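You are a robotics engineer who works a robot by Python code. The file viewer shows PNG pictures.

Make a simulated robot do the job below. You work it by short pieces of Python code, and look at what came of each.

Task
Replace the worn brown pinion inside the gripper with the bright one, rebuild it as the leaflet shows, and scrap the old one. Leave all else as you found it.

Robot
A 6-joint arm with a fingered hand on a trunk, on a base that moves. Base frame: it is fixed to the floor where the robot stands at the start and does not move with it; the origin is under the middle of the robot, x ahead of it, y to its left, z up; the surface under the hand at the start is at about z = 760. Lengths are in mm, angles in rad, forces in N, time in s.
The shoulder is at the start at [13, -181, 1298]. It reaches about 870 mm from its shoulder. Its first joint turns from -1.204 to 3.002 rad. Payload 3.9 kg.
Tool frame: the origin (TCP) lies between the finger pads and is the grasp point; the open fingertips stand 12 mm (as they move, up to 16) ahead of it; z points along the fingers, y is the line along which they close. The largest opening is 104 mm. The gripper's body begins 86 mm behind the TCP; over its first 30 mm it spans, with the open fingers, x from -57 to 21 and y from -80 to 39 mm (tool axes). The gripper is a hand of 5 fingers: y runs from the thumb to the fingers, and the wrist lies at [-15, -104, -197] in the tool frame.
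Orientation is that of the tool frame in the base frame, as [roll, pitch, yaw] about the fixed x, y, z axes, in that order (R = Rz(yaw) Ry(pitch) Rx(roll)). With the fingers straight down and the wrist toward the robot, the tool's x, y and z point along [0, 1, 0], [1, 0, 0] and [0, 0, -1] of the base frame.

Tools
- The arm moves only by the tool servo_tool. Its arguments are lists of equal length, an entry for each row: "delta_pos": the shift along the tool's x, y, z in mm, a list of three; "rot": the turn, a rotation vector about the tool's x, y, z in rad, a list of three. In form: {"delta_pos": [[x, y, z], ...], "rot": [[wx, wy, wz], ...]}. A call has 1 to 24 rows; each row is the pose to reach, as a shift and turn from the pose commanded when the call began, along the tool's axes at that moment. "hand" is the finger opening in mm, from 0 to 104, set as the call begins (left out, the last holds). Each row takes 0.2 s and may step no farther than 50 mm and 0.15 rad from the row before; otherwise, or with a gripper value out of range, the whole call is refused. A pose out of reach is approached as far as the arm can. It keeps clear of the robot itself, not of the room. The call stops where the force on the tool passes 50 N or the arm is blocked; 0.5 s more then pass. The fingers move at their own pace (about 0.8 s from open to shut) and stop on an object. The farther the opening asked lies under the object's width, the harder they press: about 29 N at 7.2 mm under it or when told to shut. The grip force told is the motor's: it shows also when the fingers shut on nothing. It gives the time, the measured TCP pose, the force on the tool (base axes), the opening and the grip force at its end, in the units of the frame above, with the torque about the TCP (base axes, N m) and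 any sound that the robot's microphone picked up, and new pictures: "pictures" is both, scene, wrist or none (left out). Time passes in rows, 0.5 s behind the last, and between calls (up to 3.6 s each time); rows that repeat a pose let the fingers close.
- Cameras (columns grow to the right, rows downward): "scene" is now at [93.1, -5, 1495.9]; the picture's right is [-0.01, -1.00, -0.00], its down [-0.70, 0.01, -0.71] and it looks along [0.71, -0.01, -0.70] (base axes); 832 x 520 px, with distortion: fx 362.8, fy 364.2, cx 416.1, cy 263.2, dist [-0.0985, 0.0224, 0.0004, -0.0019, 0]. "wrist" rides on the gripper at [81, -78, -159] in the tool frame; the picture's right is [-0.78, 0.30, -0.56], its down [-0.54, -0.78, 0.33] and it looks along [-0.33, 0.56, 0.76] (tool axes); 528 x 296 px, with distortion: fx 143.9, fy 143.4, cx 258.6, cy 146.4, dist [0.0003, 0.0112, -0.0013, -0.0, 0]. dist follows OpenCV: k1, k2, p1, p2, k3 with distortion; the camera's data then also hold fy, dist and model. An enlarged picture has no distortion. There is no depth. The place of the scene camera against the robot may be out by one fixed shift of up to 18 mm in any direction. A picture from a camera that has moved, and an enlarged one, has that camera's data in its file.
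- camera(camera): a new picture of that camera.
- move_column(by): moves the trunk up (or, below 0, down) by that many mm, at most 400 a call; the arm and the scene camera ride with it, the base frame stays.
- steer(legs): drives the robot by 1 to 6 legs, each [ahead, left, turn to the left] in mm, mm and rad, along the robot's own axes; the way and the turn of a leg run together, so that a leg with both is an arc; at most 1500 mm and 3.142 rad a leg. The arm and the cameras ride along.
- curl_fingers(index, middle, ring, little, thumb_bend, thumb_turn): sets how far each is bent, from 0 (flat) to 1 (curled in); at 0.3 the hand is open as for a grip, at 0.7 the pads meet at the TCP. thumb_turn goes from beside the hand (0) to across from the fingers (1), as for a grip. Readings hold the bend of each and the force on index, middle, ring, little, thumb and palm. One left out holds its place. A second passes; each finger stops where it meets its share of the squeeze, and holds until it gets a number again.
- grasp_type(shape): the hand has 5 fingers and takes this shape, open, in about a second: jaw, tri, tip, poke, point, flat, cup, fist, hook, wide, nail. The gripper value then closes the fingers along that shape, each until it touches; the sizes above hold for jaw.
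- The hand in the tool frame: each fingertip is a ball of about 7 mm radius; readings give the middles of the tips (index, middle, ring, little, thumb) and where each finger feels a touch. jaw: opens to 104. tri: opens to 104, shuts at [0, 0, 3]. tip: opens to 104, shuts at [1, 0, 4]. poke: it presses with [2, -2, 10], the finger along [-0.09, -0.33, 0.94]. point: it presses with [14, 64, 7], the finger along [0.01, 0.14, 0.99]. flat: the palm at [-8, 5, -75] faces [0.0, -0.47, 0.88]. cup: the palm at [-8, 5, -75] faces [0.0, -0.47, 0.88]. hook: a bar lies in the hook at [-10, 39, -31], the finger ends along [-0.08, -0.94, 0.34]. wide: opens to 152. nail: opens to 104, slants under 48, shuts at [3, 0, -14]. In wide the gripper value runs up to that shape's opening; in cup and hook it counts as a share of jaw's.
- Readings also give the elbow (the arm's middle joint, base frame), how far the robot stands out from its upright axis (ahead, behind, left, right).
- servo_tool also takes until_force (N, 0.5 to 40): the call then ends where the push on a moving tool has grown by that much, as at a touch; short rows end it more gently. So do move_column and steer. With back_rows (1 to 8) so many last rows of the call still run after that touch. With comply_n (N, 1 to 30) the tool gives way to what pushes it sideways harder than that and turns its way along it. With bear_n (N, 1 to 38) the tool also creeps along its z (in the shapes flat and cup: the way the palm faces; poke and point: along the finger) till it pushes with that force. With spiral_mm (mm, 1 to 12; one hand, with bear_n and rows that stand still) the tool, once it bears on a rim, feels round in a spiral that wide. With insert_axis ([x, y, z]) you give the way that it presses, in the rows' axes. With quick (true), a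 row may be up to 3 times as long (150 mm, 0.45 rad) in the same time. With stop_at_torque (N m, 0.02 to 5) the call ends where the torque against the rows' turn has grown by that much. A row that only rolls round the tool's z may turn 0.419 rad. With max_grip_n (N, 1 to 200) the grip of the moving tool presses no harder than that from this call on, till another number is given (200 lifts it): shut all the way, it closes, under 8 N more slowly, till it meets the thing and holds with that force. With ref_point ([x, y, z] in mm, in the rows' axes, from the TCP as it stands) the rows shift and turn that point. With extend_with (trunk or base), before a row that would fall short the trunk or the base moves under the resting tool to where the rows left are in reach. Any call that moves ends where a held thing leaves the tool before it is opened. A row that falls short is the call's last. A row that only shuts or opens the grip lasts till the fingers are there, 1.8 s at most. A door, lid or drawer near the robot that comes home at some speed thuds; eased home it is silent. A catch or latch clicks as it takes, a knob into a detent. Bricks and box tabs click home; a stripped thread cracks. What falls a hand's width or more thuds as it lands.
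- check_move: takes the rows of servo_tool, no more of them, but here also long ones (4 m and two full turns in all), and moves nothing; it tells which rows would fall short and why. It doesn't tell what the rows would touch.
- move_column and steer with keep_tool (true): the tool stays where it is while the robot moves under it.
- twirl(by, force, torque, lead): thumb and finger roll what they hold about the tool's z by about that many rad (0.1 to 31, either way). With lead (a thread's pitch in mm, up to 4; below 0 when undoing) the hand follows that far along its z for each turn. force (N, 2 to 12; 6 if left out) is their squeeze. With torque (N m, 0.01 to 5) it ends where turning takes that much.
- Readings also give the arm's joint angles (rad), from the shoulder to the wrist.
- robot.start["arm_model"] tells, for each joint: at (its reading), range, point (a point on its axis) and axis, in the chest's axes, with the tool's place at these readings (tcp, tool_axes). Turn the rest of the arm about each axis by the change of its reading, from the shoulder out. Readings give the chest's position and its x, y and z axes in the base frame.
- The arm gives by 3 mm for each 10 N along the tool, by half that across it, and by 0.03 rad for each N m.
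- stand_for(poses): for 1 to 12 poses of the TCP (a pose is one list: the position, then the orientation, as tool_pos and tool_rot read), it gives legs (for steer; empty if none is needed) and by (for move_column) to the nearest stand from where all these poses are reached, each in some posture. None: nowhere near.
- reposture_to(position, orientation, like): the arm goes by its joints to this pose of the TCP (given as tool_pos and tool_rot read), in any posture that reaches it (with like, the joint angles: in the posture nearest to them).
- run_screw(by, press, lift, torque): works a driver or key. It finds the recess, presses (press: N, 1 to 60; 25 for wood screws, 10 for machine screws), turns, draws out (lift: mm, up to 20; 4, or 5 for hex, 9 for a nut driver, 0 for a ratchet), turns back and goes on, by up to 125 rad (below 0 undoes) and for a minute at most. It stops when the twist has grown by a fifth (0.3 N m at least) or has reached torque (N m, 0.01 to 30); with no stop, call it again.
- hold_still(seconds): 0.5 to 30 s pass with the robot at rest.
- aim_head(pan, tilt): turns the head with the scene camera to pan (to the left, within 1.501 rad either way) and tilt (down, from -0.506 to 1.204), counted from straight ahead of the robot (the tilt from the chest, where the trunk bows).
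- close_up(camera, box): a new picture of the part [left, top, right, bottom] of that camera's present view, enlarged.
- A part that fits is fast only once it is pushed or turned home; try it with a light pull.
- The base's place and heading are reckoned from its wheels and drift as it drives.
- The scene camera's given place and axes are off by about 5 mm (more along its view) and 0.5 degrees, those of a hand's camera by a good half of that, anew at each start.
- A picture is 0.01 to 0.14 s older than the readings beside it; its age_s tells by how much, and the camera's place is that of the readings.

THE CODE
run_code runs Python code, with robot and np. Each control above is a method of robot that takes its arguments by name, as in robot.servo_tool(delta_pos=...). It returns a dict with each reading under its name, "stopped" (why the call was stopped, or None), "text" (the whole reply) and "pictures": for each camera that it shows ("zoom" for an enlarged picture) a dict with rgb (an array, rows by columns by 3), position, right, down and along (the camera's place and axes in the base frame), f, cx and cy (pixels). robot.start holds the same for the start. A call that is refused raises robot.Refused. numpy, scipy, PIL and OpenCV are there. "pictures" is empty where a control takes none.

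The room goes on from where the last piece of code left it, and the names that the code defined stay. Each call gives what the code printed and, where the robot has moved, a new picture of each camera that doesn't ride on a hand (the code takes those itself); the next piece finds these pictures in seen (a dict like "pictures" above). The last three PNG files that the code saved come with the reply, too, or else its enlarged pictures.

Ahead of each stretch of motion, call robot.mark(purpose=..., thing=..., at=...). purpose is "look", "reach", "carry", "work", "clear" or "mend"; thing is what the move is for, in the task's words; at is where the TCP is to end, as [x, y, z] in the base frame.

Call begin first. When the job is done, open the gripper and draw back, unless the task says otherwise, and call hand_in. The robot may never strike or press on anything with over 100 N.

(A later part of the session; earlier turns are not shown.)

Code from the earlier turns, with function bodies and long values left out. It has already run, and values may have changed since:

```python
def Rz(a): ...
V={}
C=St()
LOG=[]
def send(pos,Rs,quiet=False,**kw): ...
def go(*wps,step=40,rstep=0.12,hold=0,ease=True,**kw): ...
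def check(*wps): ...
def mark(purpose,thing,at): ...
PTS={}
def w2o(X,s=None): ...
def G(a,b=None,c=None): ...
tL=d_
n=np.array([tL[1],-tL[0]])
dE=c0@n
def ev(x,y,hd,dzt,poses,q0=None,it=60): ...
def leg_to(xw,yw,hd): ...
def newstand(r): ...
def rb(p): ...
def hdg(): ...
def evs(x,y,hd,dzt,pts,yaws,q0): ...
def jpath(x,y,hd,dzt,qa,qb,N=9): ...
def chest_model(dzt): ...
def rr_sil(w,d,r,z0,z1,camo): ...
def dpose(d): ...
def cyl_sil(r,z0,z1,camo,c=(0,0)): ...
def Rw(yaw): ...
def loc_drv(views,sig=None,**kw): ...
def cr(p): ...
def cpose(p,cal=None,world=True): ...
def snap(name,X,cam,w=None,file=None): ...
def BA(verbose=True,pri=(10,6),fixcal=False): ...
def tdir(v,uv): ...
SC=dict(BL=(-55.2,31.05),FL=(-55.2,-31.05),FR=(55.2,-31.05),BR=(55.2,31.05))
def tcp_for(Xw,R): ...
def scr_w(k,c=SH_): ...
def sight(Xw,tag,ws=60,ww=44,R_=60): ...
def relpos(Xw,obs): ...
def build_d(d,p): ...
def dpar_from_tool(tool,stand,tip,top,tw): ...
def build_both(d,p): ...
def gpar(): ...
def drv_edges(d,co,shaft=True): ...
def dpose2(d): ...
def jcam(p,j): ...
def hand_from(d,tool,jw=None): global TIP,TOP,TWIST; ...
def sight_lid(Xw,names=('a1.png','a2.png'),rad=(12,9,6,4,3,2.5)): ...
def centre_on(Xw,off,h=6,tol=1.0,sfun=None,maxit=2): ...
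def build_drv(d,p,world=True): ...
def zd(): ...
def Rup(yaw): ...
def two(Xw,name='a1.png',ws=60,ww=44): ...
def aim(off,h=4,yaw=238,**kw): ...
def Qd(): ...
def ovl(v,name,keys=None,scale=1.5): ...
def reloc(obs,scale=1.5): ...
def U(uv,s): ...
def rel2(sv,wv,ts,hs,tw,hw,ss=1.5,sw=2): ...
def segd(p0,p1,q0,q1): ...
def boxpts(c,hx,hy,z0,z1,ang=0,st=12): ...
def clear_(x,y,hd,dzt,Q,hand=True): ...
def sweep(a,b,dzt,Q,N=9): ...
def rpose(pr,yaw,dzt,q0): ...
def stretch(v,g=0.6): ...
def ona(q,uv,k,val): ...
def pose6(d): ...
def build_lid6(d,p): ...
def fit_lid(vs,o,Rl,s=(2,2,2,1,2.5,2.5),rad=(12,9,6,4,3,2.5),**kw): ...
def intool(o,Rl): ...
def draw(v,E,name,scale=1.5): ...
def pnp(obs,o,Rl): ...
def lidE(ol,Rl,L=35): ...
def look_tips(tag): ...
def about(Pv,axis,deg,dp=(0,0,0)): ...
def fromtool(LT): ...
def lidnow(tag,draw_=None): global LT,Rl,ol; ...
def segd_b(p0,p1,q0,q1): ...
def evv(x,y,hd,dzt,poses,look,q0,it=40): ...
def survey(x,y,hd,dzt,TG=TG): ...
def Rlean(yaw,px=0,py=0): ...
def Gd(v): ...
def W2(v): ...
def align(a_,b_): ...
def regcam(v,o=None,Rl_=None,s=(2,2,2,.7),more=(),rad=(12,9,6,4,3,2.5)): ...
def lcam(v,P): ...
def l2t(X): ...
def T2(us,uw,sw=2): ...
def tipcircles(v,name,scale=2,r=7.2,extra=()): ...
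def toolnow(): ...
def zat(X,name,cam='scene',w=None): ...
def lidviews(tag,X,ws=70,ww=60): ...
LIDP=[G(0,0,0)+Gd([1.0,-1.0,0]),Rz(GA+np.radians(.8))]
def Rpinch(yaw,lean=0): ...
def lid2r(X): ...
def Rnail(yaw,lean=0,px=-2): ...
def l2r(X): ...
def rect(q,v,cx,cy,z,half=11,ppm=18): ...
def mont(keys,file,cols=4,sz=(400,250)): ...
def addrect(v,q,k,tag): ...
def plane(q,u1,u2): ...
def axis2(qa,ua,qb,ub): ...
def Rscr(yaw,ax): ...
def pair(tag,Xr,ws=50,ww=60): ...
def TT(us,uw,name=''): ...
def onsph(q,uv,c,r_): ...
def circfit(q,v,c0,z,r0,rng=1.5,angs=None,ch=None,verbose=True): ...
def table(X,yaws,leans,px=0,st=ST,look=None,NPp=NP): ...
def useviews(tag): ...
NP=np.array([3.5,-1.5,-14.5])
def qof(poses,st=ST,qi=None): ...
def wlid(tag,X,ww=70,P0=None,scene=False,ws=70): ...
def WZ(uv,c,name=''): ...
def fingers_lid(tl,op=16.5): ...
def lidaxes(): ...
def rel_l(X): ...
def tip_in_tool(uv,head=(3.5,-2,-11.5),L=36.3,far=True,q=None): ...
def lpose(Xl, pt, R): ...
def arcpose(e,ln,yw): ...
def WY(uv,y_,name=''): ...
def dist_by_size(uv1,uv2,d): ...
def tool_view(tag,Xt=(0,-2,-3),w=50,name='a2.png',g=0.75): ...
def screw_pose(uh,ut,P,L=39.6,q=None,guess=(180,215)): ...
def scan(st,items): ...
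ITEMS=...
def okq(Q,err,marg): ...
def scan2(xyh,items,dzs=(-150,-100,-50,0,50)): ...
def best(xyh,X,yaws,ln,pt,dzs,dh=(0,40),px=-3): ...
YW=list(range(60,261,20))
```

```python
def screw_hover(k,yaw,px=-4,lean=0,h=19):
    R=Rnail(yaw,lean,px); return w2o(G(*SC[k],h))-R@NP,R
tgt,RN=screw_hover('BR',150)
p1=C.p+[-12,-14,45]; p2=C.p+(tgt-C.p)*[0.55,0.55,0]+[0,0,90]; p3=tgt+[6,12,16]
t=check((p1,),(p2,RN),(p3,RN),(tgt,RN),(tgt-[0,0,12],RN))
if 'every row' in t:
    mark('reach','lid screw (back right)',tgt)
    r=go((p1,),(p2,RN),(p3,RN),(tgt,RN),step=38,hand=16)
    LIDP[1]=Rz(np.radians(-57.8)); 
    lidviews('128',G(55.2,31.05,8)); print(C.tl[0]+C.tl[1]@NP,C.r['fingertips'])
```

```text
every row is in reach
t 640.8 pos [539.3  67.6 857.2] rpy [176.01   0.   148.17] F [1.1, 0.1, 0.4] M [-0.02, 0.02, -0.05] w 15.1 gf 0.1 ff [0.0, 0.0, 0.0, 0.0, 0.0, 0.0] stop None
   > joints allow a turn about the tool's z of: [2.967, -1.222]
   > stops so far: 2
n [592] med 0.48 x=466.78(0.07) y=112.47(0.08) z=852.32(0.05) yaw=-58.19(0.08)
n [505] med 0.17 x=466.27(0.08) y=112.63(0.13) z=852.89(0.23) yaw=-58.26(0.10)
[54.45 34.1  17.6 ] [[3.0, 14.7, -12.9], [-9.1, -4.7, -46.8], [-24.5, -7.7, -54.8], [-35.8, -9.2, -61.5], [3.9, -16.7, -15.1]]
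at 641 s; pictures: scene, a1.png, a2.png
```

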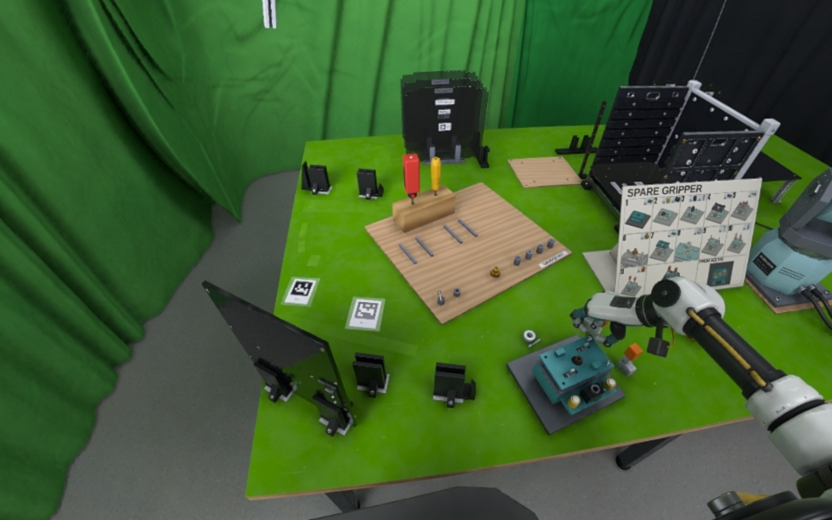

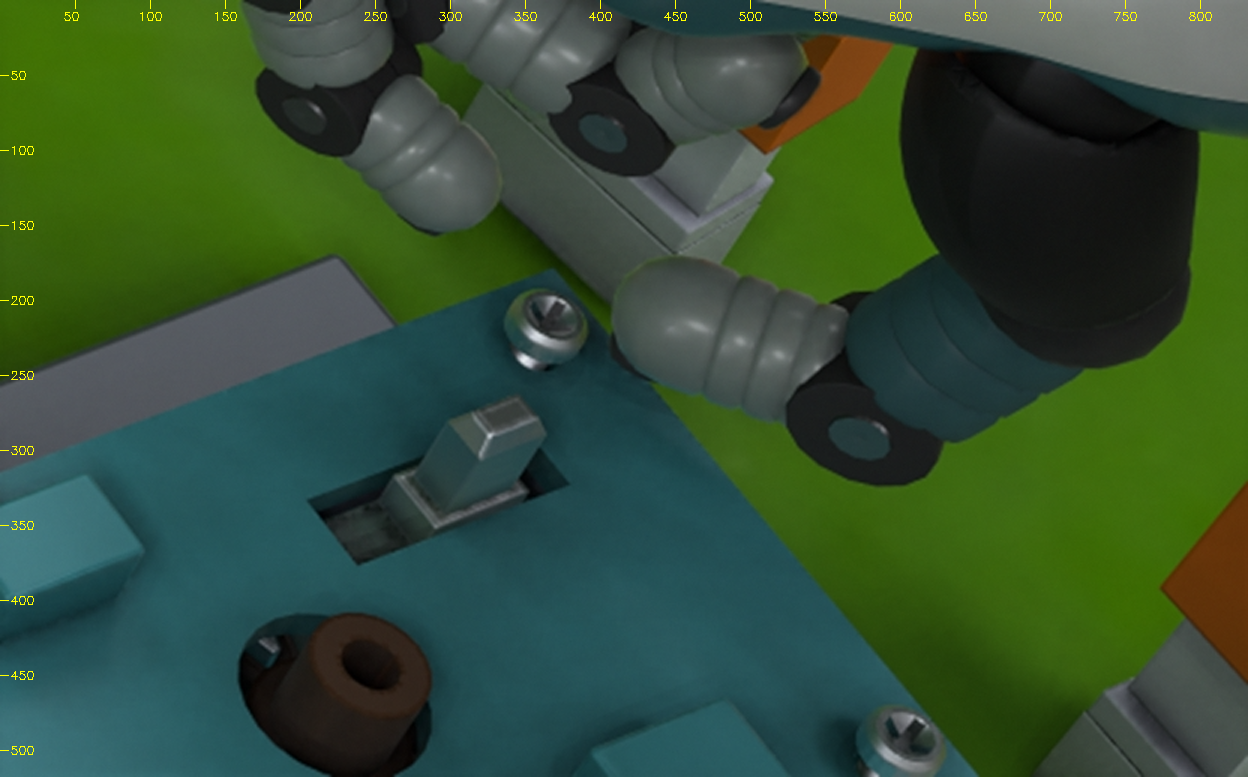

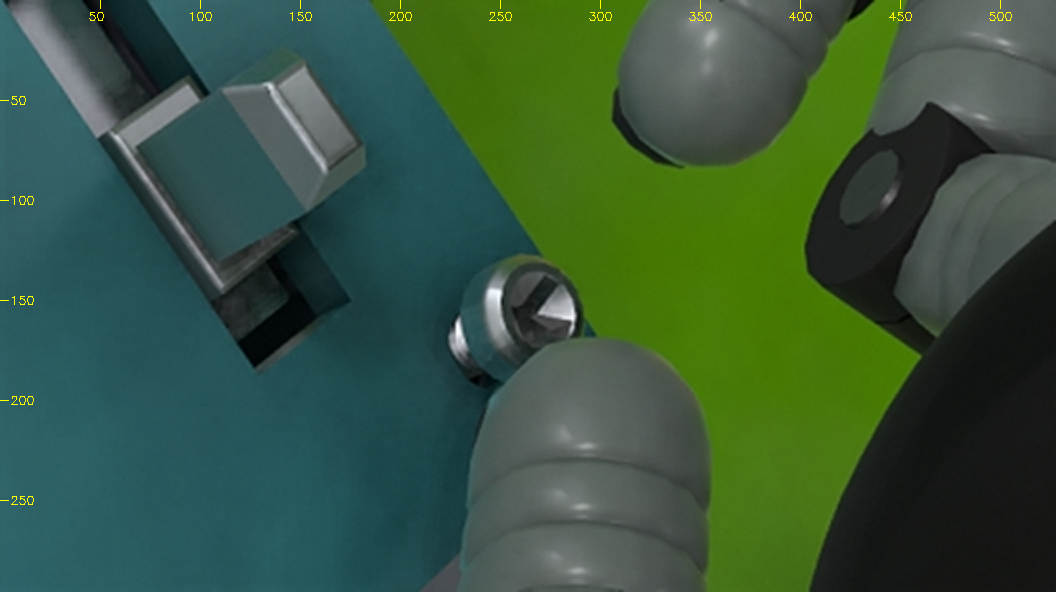

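```python
LIDP[0]=np.array([466.6,112.5,852.33]); LIDP[1]=Rz(np.radians(-58.2))
X=T2((550,314),(542,308)); Xs=WZ((542,308),7.8)
RL=lidaxes(); cur=C.tl[0]+C.tl[1]@NP
Xc=(X+Xs)/2
d=RL@np.array([Xc[0]-cur[0],Xc[1]-cur[1],5.5-cur[2]]); print(d)
mark('reach','lid screw (back right)',C.p+d)
r=go((C.p+d*[1,1,0.35],),(C.p+d,),step=2.4,until_force=2.0,ease=False)
lidviews('129',G(55.2,31.05,6)); print(C.tl[0]+C.tl[1]@NP,C.r['fingertips'])
ft=np.array(C.r['fingertips'])
for i in (0,4): print(i,(C.tl[0]+C.tl[1]@ft[i]).round(1))
```

```text
lid [54.6 31.7  7.5] tool [ 4.6 -4.4 -4.5] err 0.3
 [54.6 31.7  7.8] tool [ 4.5 -4.4 -4.9]
[ -2.04  -1.35 -12.1 ]
t 642.7 pos [537.4  65.4 849.4] rpy [176.01   0.   148.17] F [0.0, -0.2, 0.0] M [0.0, 0.02, 0.02] w 15.6 gf 0.1 ff [0.1, 0.0, 0.1, 0.0, 0.0, 0.0] stop stopped in row 6: the force on the tool changed by as much as was asked; the commanded pose now lies on the row's line, as far along as the tool got
   > joints allow a turn about the tool's z of: [2.967, -1.396]
   > stops so far: 2
   > stopped in row 6: the force on the tool changed by as much as was asked; the commanded pose now lies on the row's line, as far along as the tool got
n [579] med 0.44 x=466.74(0.07) y=112.38(0.08) z=852.32(0.05) yaw=-58.19(0.08)
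n [493] med 0.16 x=467.13(0.08) y=112.90(0.14) z=852.68(0.23) yaw=-58.19(0.10)
[55.05 31.06  8.62] [[3.0, 14.7, -12.9], [-9.1, -4.7, -46.8], [-24.5, -7.7, -54.8], [-35.8, -9.2, -61.5], [3.9, -16.7, -15.1]]
0 [47.8 45.7  8.1]
4 [61.8 17.4  8.2]
at 643 s; pictures: scene, a1.png, a2.png
```

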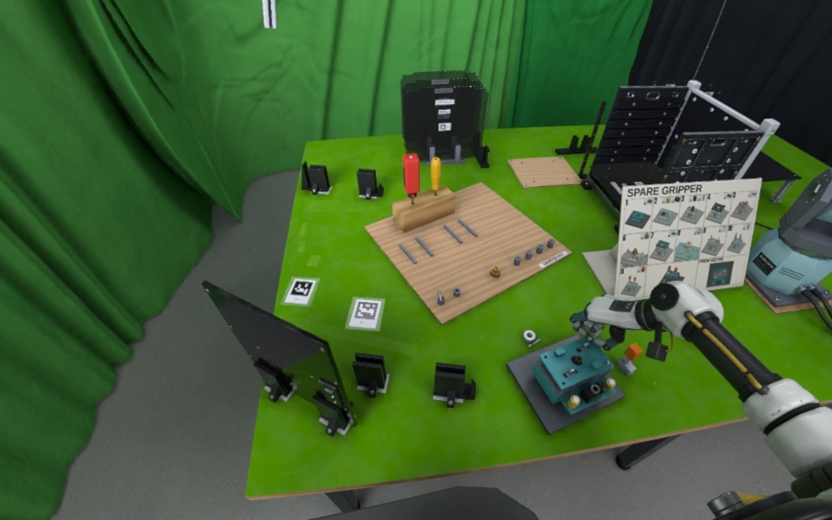

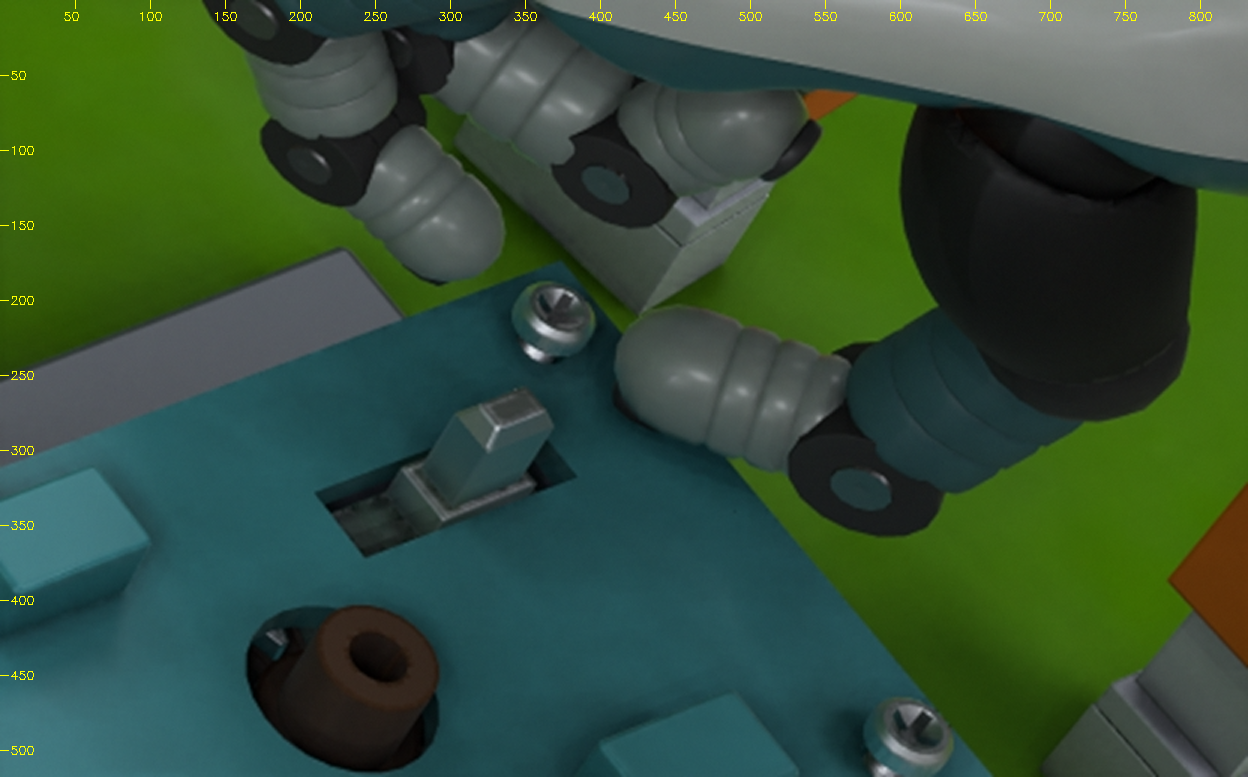

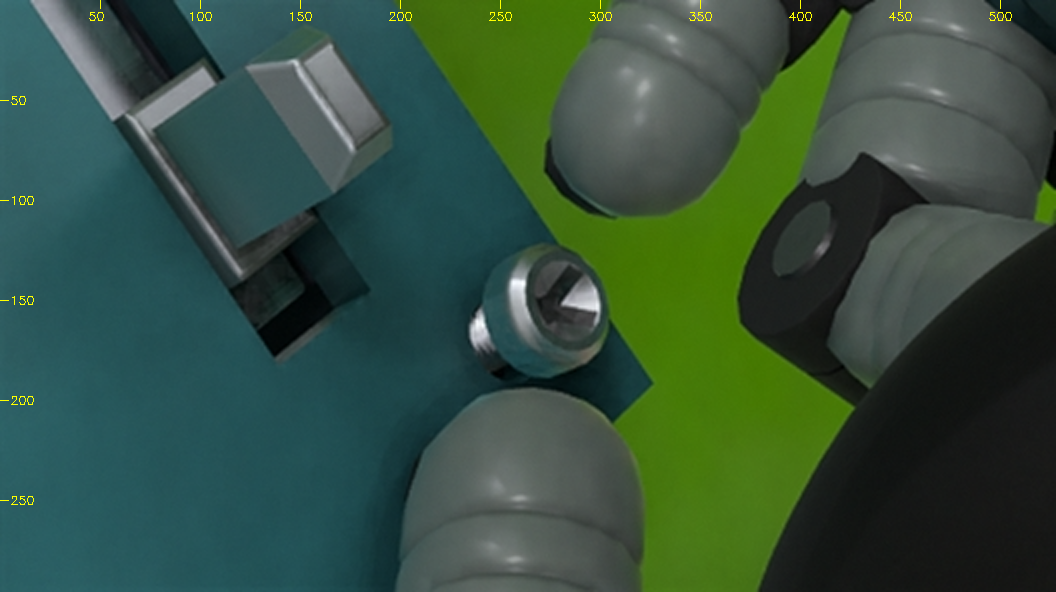

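```python
X=T2((558,306),(566,303))
r=go((C.p+C.R@[0.1,0.4,0.4],),hold=4,hand=0,max_grip_n=12,bear_n=2.5)
print(C.r['fingertips'])
def pull_up(hh=46):
    zs=[1.5,3,4.5,6.5,9,13,19,26,33,40,44,46]; zs=[z for z in zs if z<hh]+[hh]
    return send([C.p+[0,0,z] for z in zs],[C.R]*len(zs))
mark('carry','lid screw (back right)',C.p+[0,0,46])
r=pull_up()
lidviews('130',G(55.2,31.05,28),ws=90,ww=90); print(C.r['fingertips'])
```

```text
lid [55.  31.8  7. ] tool [  3.2  -0.9 -12.8] err 0.2
t 645.0 pos [536.3  67.2 845.8] rpy [176.01   0.   148.17] F [-0.7, -0.5, 2.4] M [0.03, -0.01, 0.03] w 0.1 gf 11.9 ff [10.9, 0.0, 0.1, 0.0, 9.5, 0.0] stop None
   > mean force: [-0.54, -0.3, 3.03]
   > touch: [[3.5, 0.1, -8.7], -, -, -, [2.7, -3.5, -9.6]]
   > joints allow a turn about the tool's z of: [3.142, -1.396]
   > stops so far: 2
[[6.7, 4.1, -13.7], [-8.7, -2.9, -59.3], [-25.0, -4.8, -65.1], [-36.3, -5.4, -69.8], [2.3, -9.4, -16.6]]
t 647.5 pos [538.6  67.3 879.2] rpy [175.9    0.17 148.17] F [0.0, 0.4, -0.4] M [0.01, 0.01, 0.03] w 0.1 gf 11.8 ff [0.0, 0.1, 0.0, 0.0, 0.1, 0.0] stop stopped in row 11: the held thing left the tool; the commanded pose is now the measured one
   > joints allow a turn about the tool's z of: [2.793, -1.222]
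   > stops so far: 2
   > stopped in row 11: the held thing left the tool; the commanded pose is now the measured one
n [604] med 0.46 x=466.06(0.07) y=111.59(0.08) z=852.32(0.05) yaw=-58.76(0.08)
n [540] med 0.14 x=465.88(0.08) y=112.05(0.12) z=852.24(0.25) yaw=-58.71(0.10)
[[5.6, 2.8, -14.1], [-9.9, -3.0, -55.5], [-24.9, -5.6, -63.2], [-37.0, -5.4, -67.4], [2.6, -5.7, -15.0]]
at 648 s; pictures: scene, a1.png, a2.png
```

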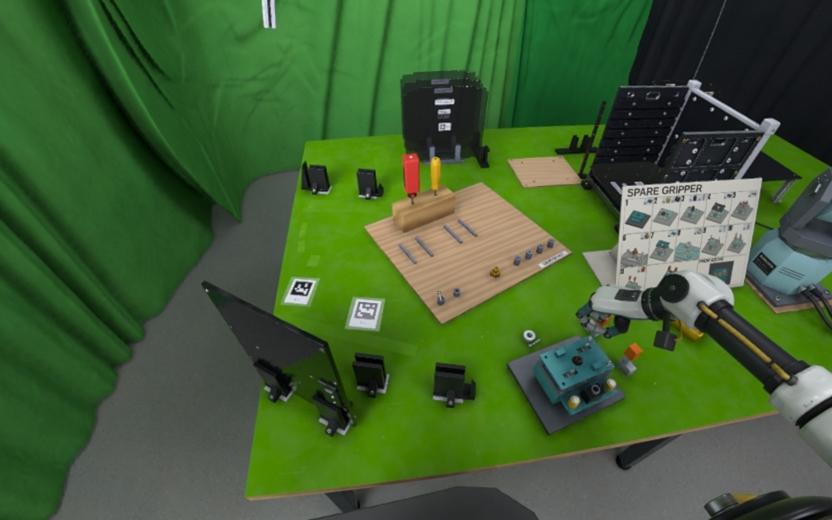

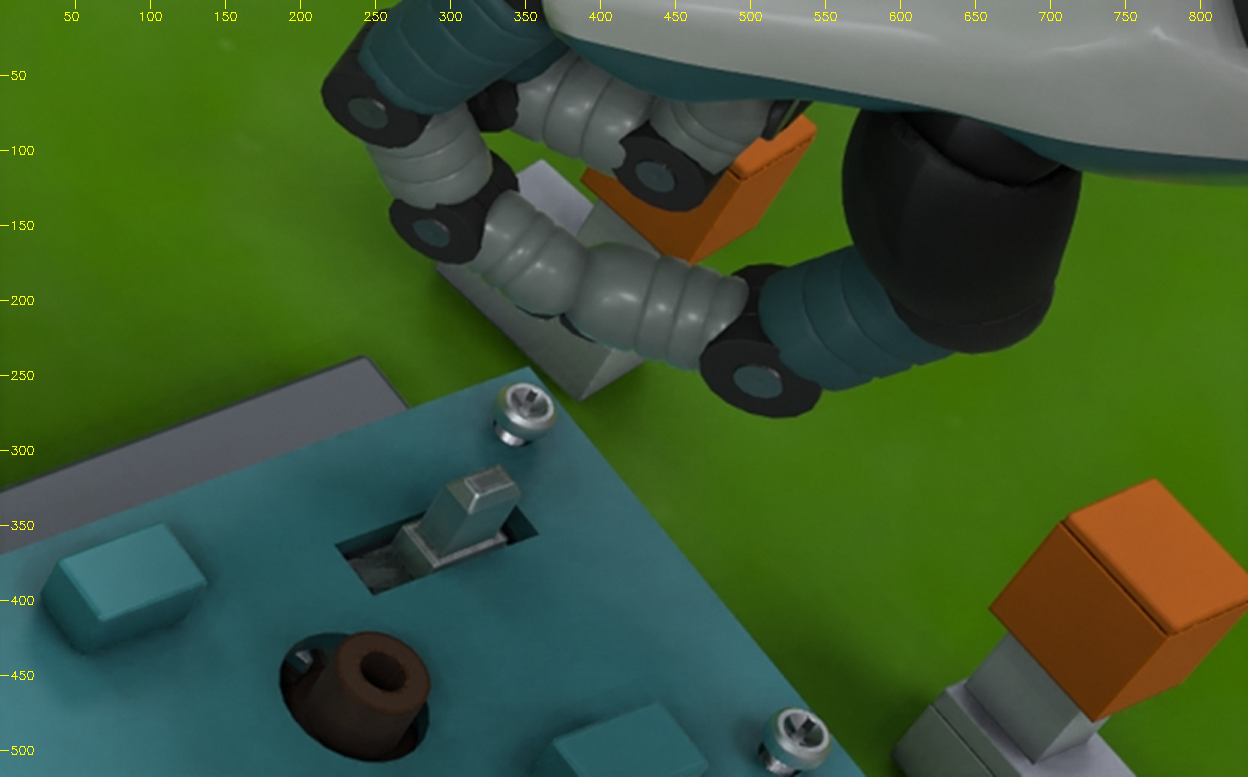

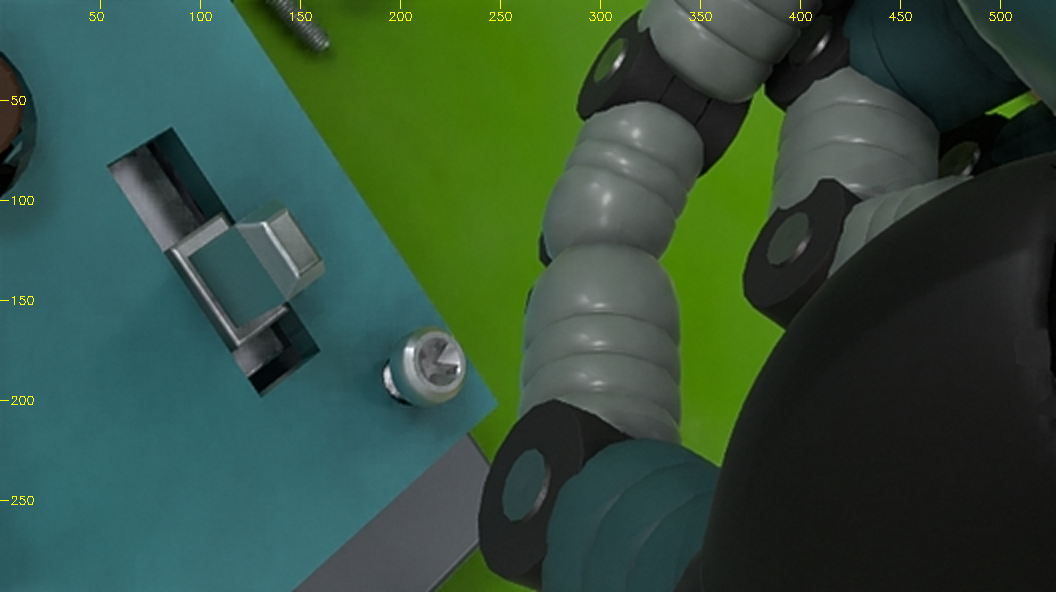

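```python
LIDP[0]=np.array([466.0,111.7,852.33]); LIDP[1]=Rz(np.radians(-58.75))
X=T2((527,403),(438,363)); Xs=WZ((438,363),7.6)
RL=lidaxes(); cur=C.tl[0]+C.tl[1]@NP
Xc=(X+Xs)/2
d=RL@np.array([Xc[0]-cur[0],Xc[1]-cur[1],6.0-cur[2]]); print(d)
mark('mend','lid screw (back right)',C.p+d)
r=go((C.p+d*[1,1,0.72],),step=10,hand=15)
r=go((C.p+d*[0,0,0.28],),step=2.4,until_force=2.0,ease=False)
lidviews('131',G(55.2,31.05,6)); print(C.tl[0]+C.tl[1]@NP,C.r['fingertips'])
```

```text
lid [55.5 32.   6.2] tool [ 2.5 -6.7 19.2] err 0.2
 [55.4 31.3  7.6] tool [ 3.  -7.1 17.8]
[ -0.95  -3.05 -34.18]
t 649.7 pos [536.5  64.3 856. ] rpy [176.01   0.17 148.17] F [-0.2, 0.0, 0.0] M [-0.03, 0.0, 0.0] w 14.8 gf 0.0 ff [0.0, 0.0, 0.0, 0.0, 0.0, 0.0] stop None
   > joints allow a turn about the tool's z of: [2.967, -1.396]
   > stops so far: 2
t 651.5 pos [535.3  63.7 847.1] rpy [176.01   0.17 148.17] F [0.2, 0.3, 0.4] M [-0.03, 0.04, -0.01] w 14.8 gf 0.1 ff [0.0, 0.1, 0.0, 0.1, 0.1, 0.0] stop stopped in row 4: the force on the tool changed by as much as was asked; the commanded pose now lies on the row's line, as far along as the tool got
   > joints allow a turn about the tool's z of: [2.967, -1.396]
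   > stops so far: 2
   > stopped in row 4: the force on the tool changed by as much as was asked; the commanded pose now lies on the row's line, as far along as the tool got
n [571] med 0.41 x=466.10(0.07) y=111.47(0.08) z=852.32(0.05) yaw=-58.80(0.08)
n [477] med 0.17 x=465.54(0.08) y=112.96(0.14) z=852.15(0.23) yaw=-58.73(0.10)
[54.04 30.22  7.74] [[3.0, 14.7, -13.3], [-8.2, -3.9, -47.9], [-24.5, -6.5, -55.1], [-35.8, -9.0, -61.9], [2.0, -14.7, -14.8]]
at 651 s; pictures: scene, a1.png, a2.png
```

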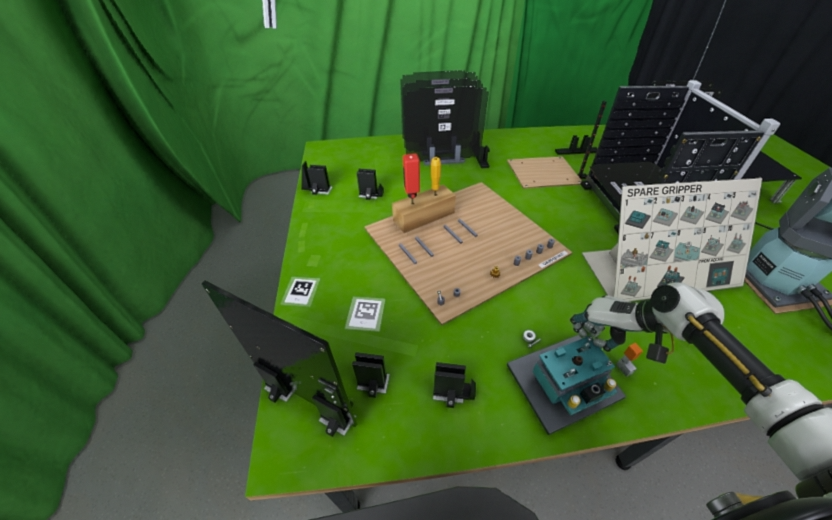

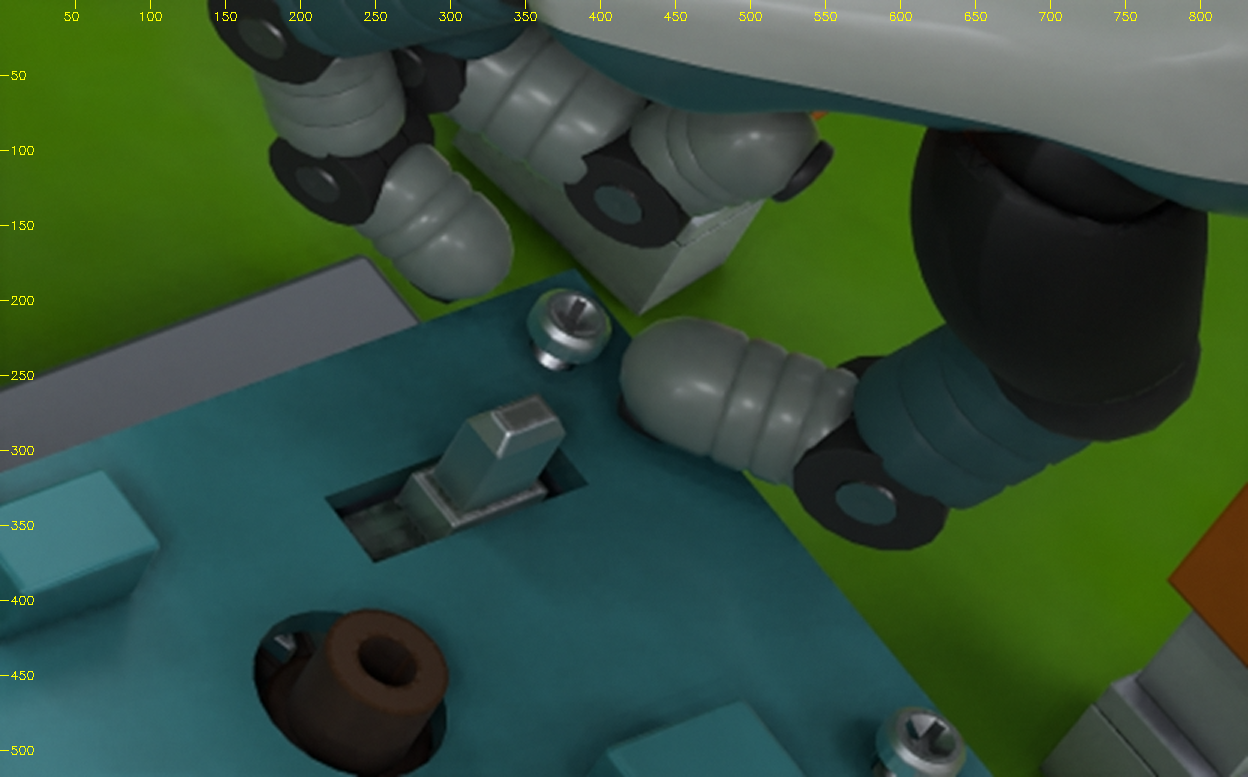

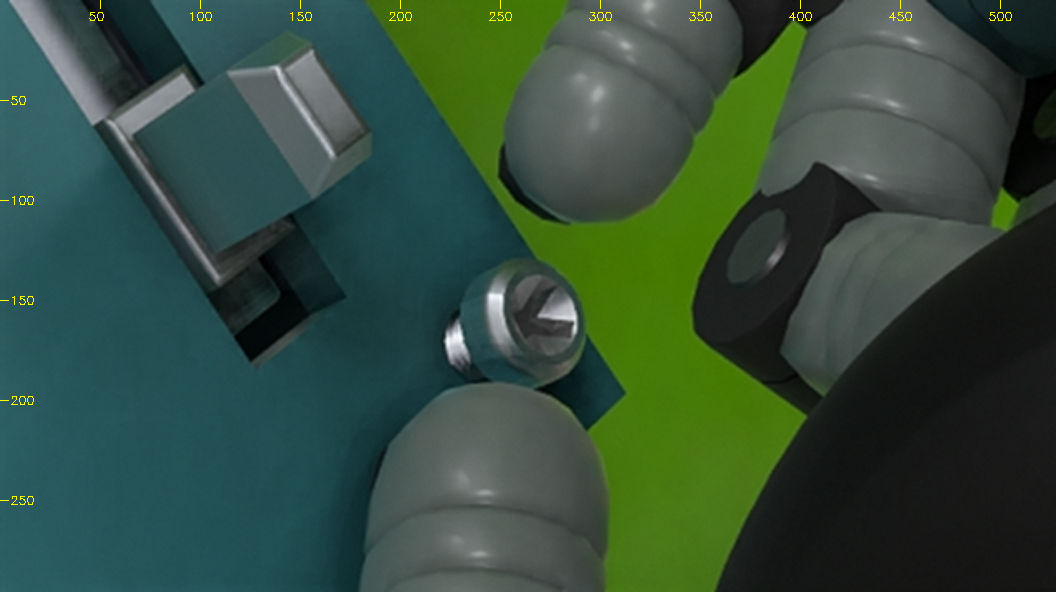

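```python
X=T2((573,313),(544,315)); Xs=WZ((544,315),7.6)
# nail corners as the wrist camera sees them, and the ball centres' apparent places
tipcircles(V['w131'],'a1.png')
for l in LOG[-40:]:
    if l.get('shape')=='nail' and l['grasp_force']>2: print(l['time_s'],l['grasp_force'],l['fingertips'][0],l['fingertips'][4],l.get('touch') and (l['touch'][0],l['touch'][4]))
```

```text
lid [55.2 31.8  7. ] tool [  1.7  -0.7 -13.7] err 0.2
 [55.2 31.5  7.6] tool [  1.8  -0.9 -14.3]
550.5 4.9 [4.3, 8.8, -13.9] [2.4, -11.4, -17.1] ([3.6, 3.7, -11.8], [3.6, -5.3, -15.2])
552.0 4.9 [4.1, 4.4, -14.4] [3.4, -8.3, -15.6] None
577.8 4.1 [3.4, 3.7, -14.2] [2.1, -8.3, -16.1] None
584.0 12.2 [4.2, 7.9, -13.8] [2.1, -9.8, -15.3] ([2.4, 1.9, -8.9], [3.3, -5.0, -15.9])
585.0 11.5 [7.0, 6.6, -12.7] [2.6, -9.1, -16.0] ([4.5, 1.8, -7.5], [3.8, -3.5, -12.3])
586.9 4.8 [3.9, 5.7, -13.6] [3.9, -10.3, -16.1] ([1.4, 2.6, -10.1], [2.7, -5.0, -12.8])
589.0 5.0 [4.3, 6.2, -13.6] [3.9, -8.9, -15.8] ([1.2, 0.7, -9.2], [2.9, -4.4, -13.8])
593.3 5.0 [3.6, 4.8, -14.2] [3.8, -8.5, -14.5] ([1.6, 3.1, -9.8], [3.0, -4.0, -11.4])
595.3 4.9 [3.6, 4.8, -14.2] [3.8, -8.5, -14.5] ([1.9, 3.2, -10.6], [3.2, -3.8, -10.9])
597.0 4.8 [3.6, 4.8, -14.2] [3.8, -8.5, -14.5] ([2.6, 3.0, -9.7], [3.0, -3.5, -10.7])
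614.3 6.0 [3.8, 6.8, -14.8] [2.8, -10.8, -16.5] ([4.9, 3.9, -11.2], [2.9, -6.0, -13.3])
617.0 5.2 [3.6, 4.9, -13.3] [3.2, -7.4, -14.2] None
624.9 6.5 [4.2, 5.3, -12.8] [2.6, -9.1, -15.9] ([2.6, -1.2, -10.0], [3.5, -3.6, -11.3])
629.2 6.6 [5.0, 4.4, -13.3] [2.6, -9.1, -15.9] ([1.9, -0.3, -9.6], [2.4, -3.9, -10.2])
633.1 2.7 [3.8, 5.4, -13.9] [3.0, -10.2, -15.0] ([0.1, 0.5, -10.5], [-0.7, -4.5, -8.9])
634.2 2.8 [3.8, 5.4, -13.9] [3.0, -10.2, -15.0] ([0.6, 0.7, -8.2], [0.2, -3.9, -8.1])
638.1 5.6 [6.1, 3.1, -14.0] [2.9, -7.9, -15.8] None
645.0 11.9 [6.7, 4.1, -13.7] [2.3, -9.4, -16.6] ([3.5, 0.1, -8.7], [2.7, -3.5, -9.6])
647.5 11.8 [5.6, 2.8, -14.1] [2.6, -5.7, -15.0] None
at 651 s; pictures: a1.png
```

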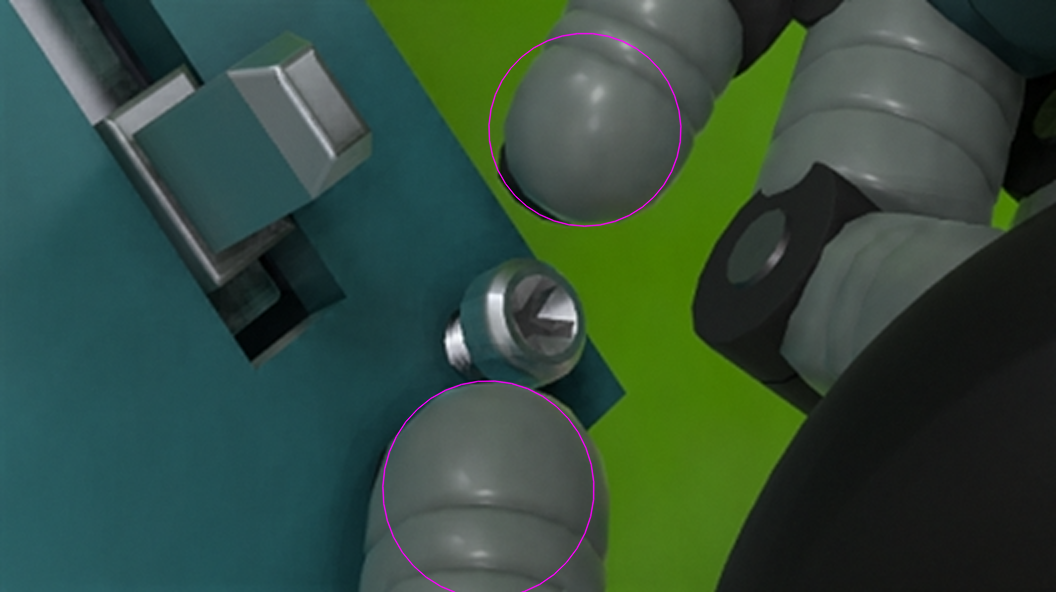

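```python
r=go((C.p+C.R@[-1.0,0.8,0.3],),hold=3,hand=0,max_grip_n=4,bear_n=1.5)
print(C.r['fingertips'][0],C.r['fingertips'][4])
mark('carry','lid screw (back right)',C.p+[0,0,46])
zs=[0,0.3,1.5,3,4.5,6,7]
r=send([C.p+[0,0,z] for z in zs],[C.R]*len(zs),hand=0,max_grip_n=10.5)
print(C.r['fingertips'][0],C.r['fingertips'][4])
if not r['stopped']:
    r=send([C.p+[0,0,z] for z in (1,3,6)],[C.R]*3,hand=0,max_grip_n=4)
lidviews('132',G(55.2,31.05,14),ws=70,ww=60); print(C.r['fingertips'])
```

```text
t 652.8 pos [535.2  64.5 847.2] rpy [176.01   0.17 148.17] F [0.6, 1.6, 0.7] M [-0.03, -0.03, 0.0] w 5.0 gf 4.0 ff [3.7, 0.1, 0.0, 0.1, 2.6, 0.1] stop None
   > mean force: [-0.26, 0.65, 1.03]
   > touch: [[2.7, 2.3, -13.8], -, -, -, [2.9, -6.0, -14.5]]
   > joints allow a turn about the tool's z of: [2.967, -1.396]
   > stops so far: 2
[4.1, 8.7, -14.4] [2.5, -11.2, -14.8]
t 654.8 pos [535.   66.2 850.4] rpy [176.01   0.23 148.22] F [-1.6, 1.1, -8.2] M [-0.01, 0.0, -0.01] w 1.2 gf 4.8 ff [12.8, 0.0, 0.0, 0.0, 5.3, 0.1] stop None
   > touch: [[0.4, 2.5, -8.1], -, -, -, [4.0, -5.6, -9.7]]
   > joints allow a turn about the tool's z of: [2.967, -1.396]
   > stops so far: 2
[3.3, 7.3, -13.2] [2.3, -10.4, -14.5]
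t 656.5 pos [537.7  66.8 862.2] rpy [175.78   0.4  148.22] F [0.0, 0.5, -0.1] M [0.01, -0.01, 0.0] w 0.0 gf 4.3 ff [0.0, 0.1, 0.0, 0.1, 0.1, 0.0] stop stopped in row 3: the held thing left the tool; the commanded pose is now the measured one
   > joints allow a turn about the tool's z of: [2.967, -1.222]
   > stops so far: 2
   > stopped in row 3: the held thing left the tool; the commanded pose is now the measured one
n [590] med 0.42 x=466.03(0.07) y=111.52(0.08) z=852.32(0.05) yaw=-58.80(0.08)
n [511] med 0.18 x=465.50(0.08) y=112.04(0.13) z=852.64(0.24) yaw=-58.75(0.10)
[[5.1, 2.9, -14.5], [-7.7, -3.1, -56.2], [-25.3, -5.7, -63.2], [-35.9, -5.8, -67.6], [3.2, -8.1, -14.6]]
at 656 s; pictures: scene, a1.png, a2.png
```

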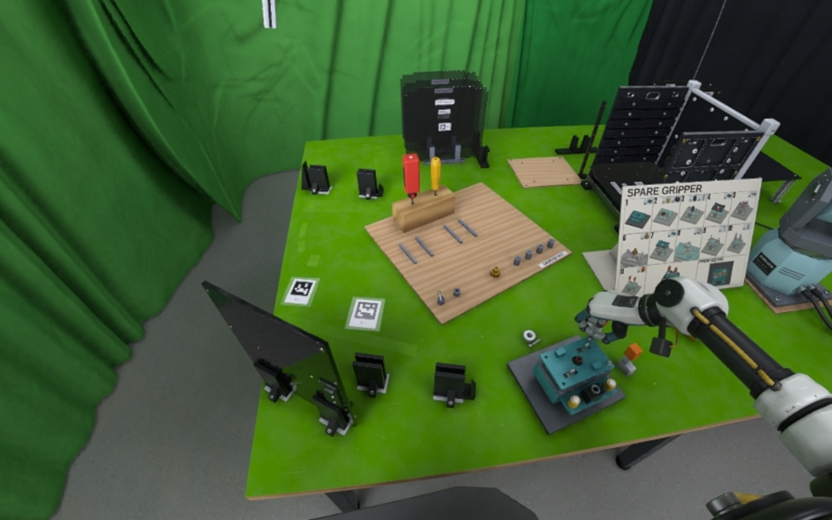

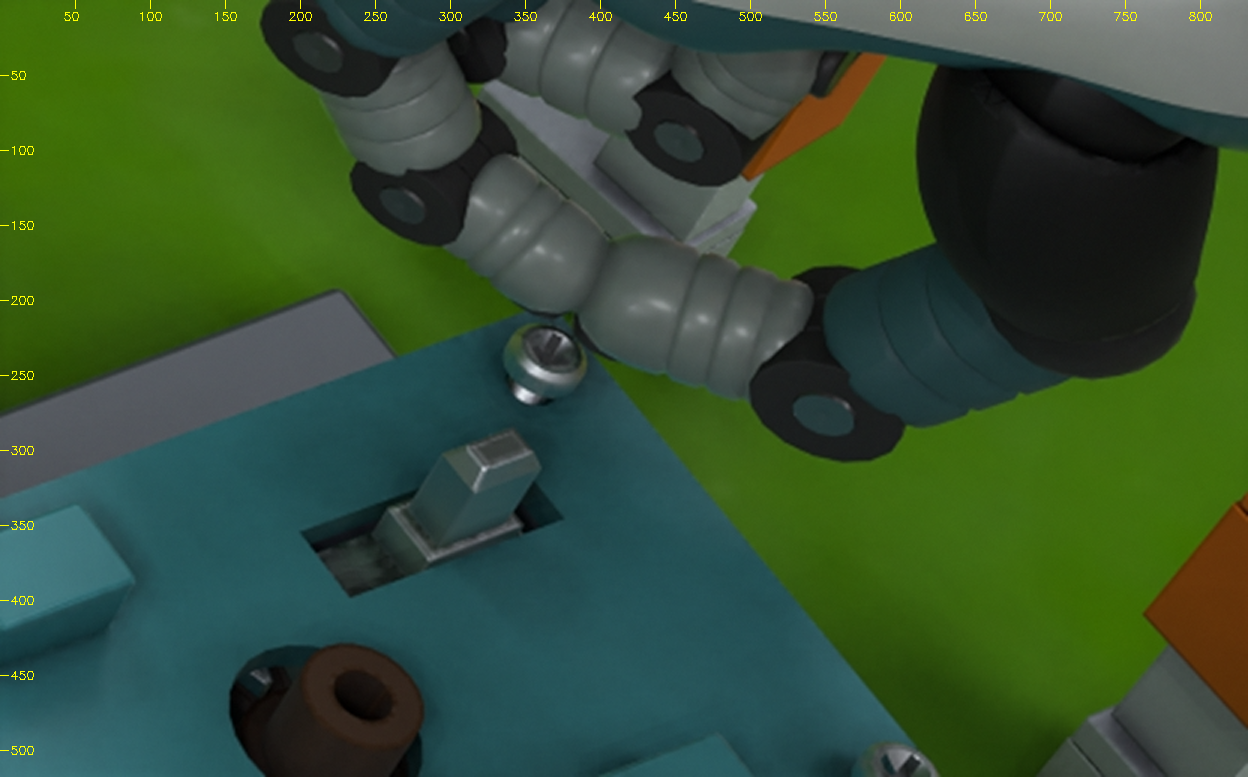

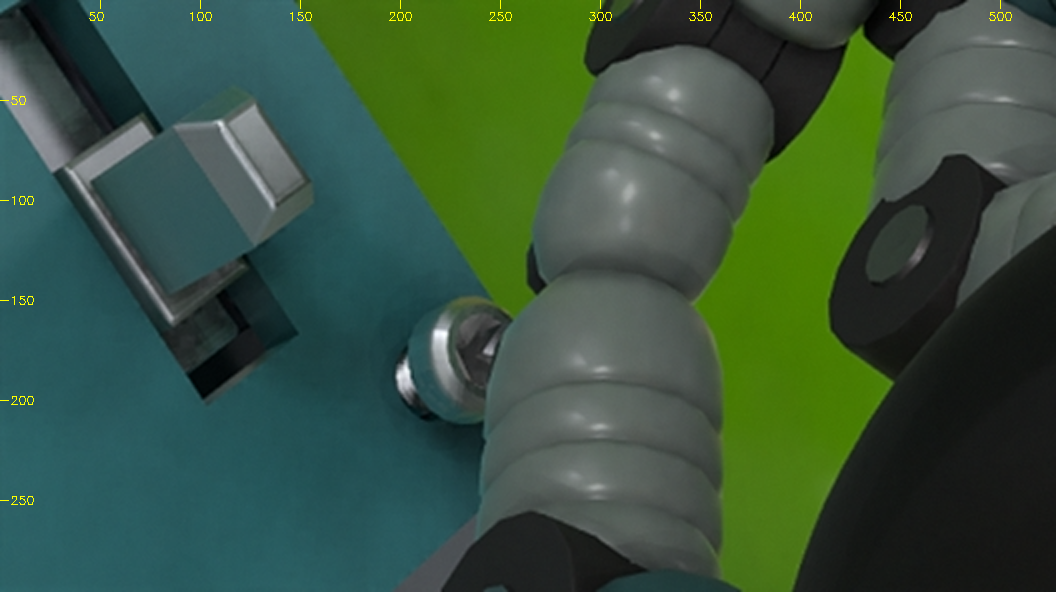

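```python
X=T2((549,348),(476,352)); Xs=WZ((476,352),7.6)
NC=np.array([2.8,-1.6,-14.5])   # pinch centre as the wrist camera measures it
RL=lidaxes(); cur=C.tl[0]+C.tl[1]@NC
Xc=np.array([55.2,31.6])
d=RL@np.array([Xc[0]-cur[0],Xc[1]-cur[1],6.3-cur[2]]); print(d)
mark('mend','lid screw (back right)',C.p+d)
r=go((C.p+d*[1,1,0.3],),(C.p+d,),step=3,hand=15,until_force=2.0)
lidviews('133',G(55.2,31.05,6)); print(C.tl[0]+C.tl[1]@NC,C.r['fingertips'])
```

```text
lid [55.  31.4  6.9] tool [ 4.5 -4.3  1.1] err 0.2
 [54.7 30.7  7.6] tool [ 5.  -4.8  0.4]
[ -1.88  -0.63 -16.36]
t 658.6 pos [537.2  64.1 848.4] rpy [175.96   0.23 148.22] F [0.0, 0.2, 0.0] M [-0.03, 0.04, 0.01] w 15.2 gf 0.0 ff [0.1, 0.0, 0.0, 0.0, 0.0, 0.1] stop stopped in row 7: the force on the tool changed by as much as was asked; the commanded pose now lies on the row's line, as far along as the tool got
   > joints allow a turn about the tool's z of: [2.967, -1.396]
   > stops so far: 2
   > stopped in row 7: the force on the tool changed by as much as was asked; the commanded pose now lies on the row's line, as far along as the tool got
n [583] med 0.44 x=466.23(0.07) y=111.52(0.08) z=852.32(0.05) yaw=-58.81(0.08)
n [494] med 0.18 x=465.53(0.08) y=112.66(0.14) z=853.18(0.23) yaw=-58.79(0.10)
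[56.02 32.21  8.41] [[3.3, 14.6, -14.4], [-8.4, -3.5, -48.3], [-24.9, -6.3, -55.0], [-35.9, -7.8, -62.1], [2.3, -15.6, -14.4]]
at 659 s; pictures: scene, a1.png, a2.png
```

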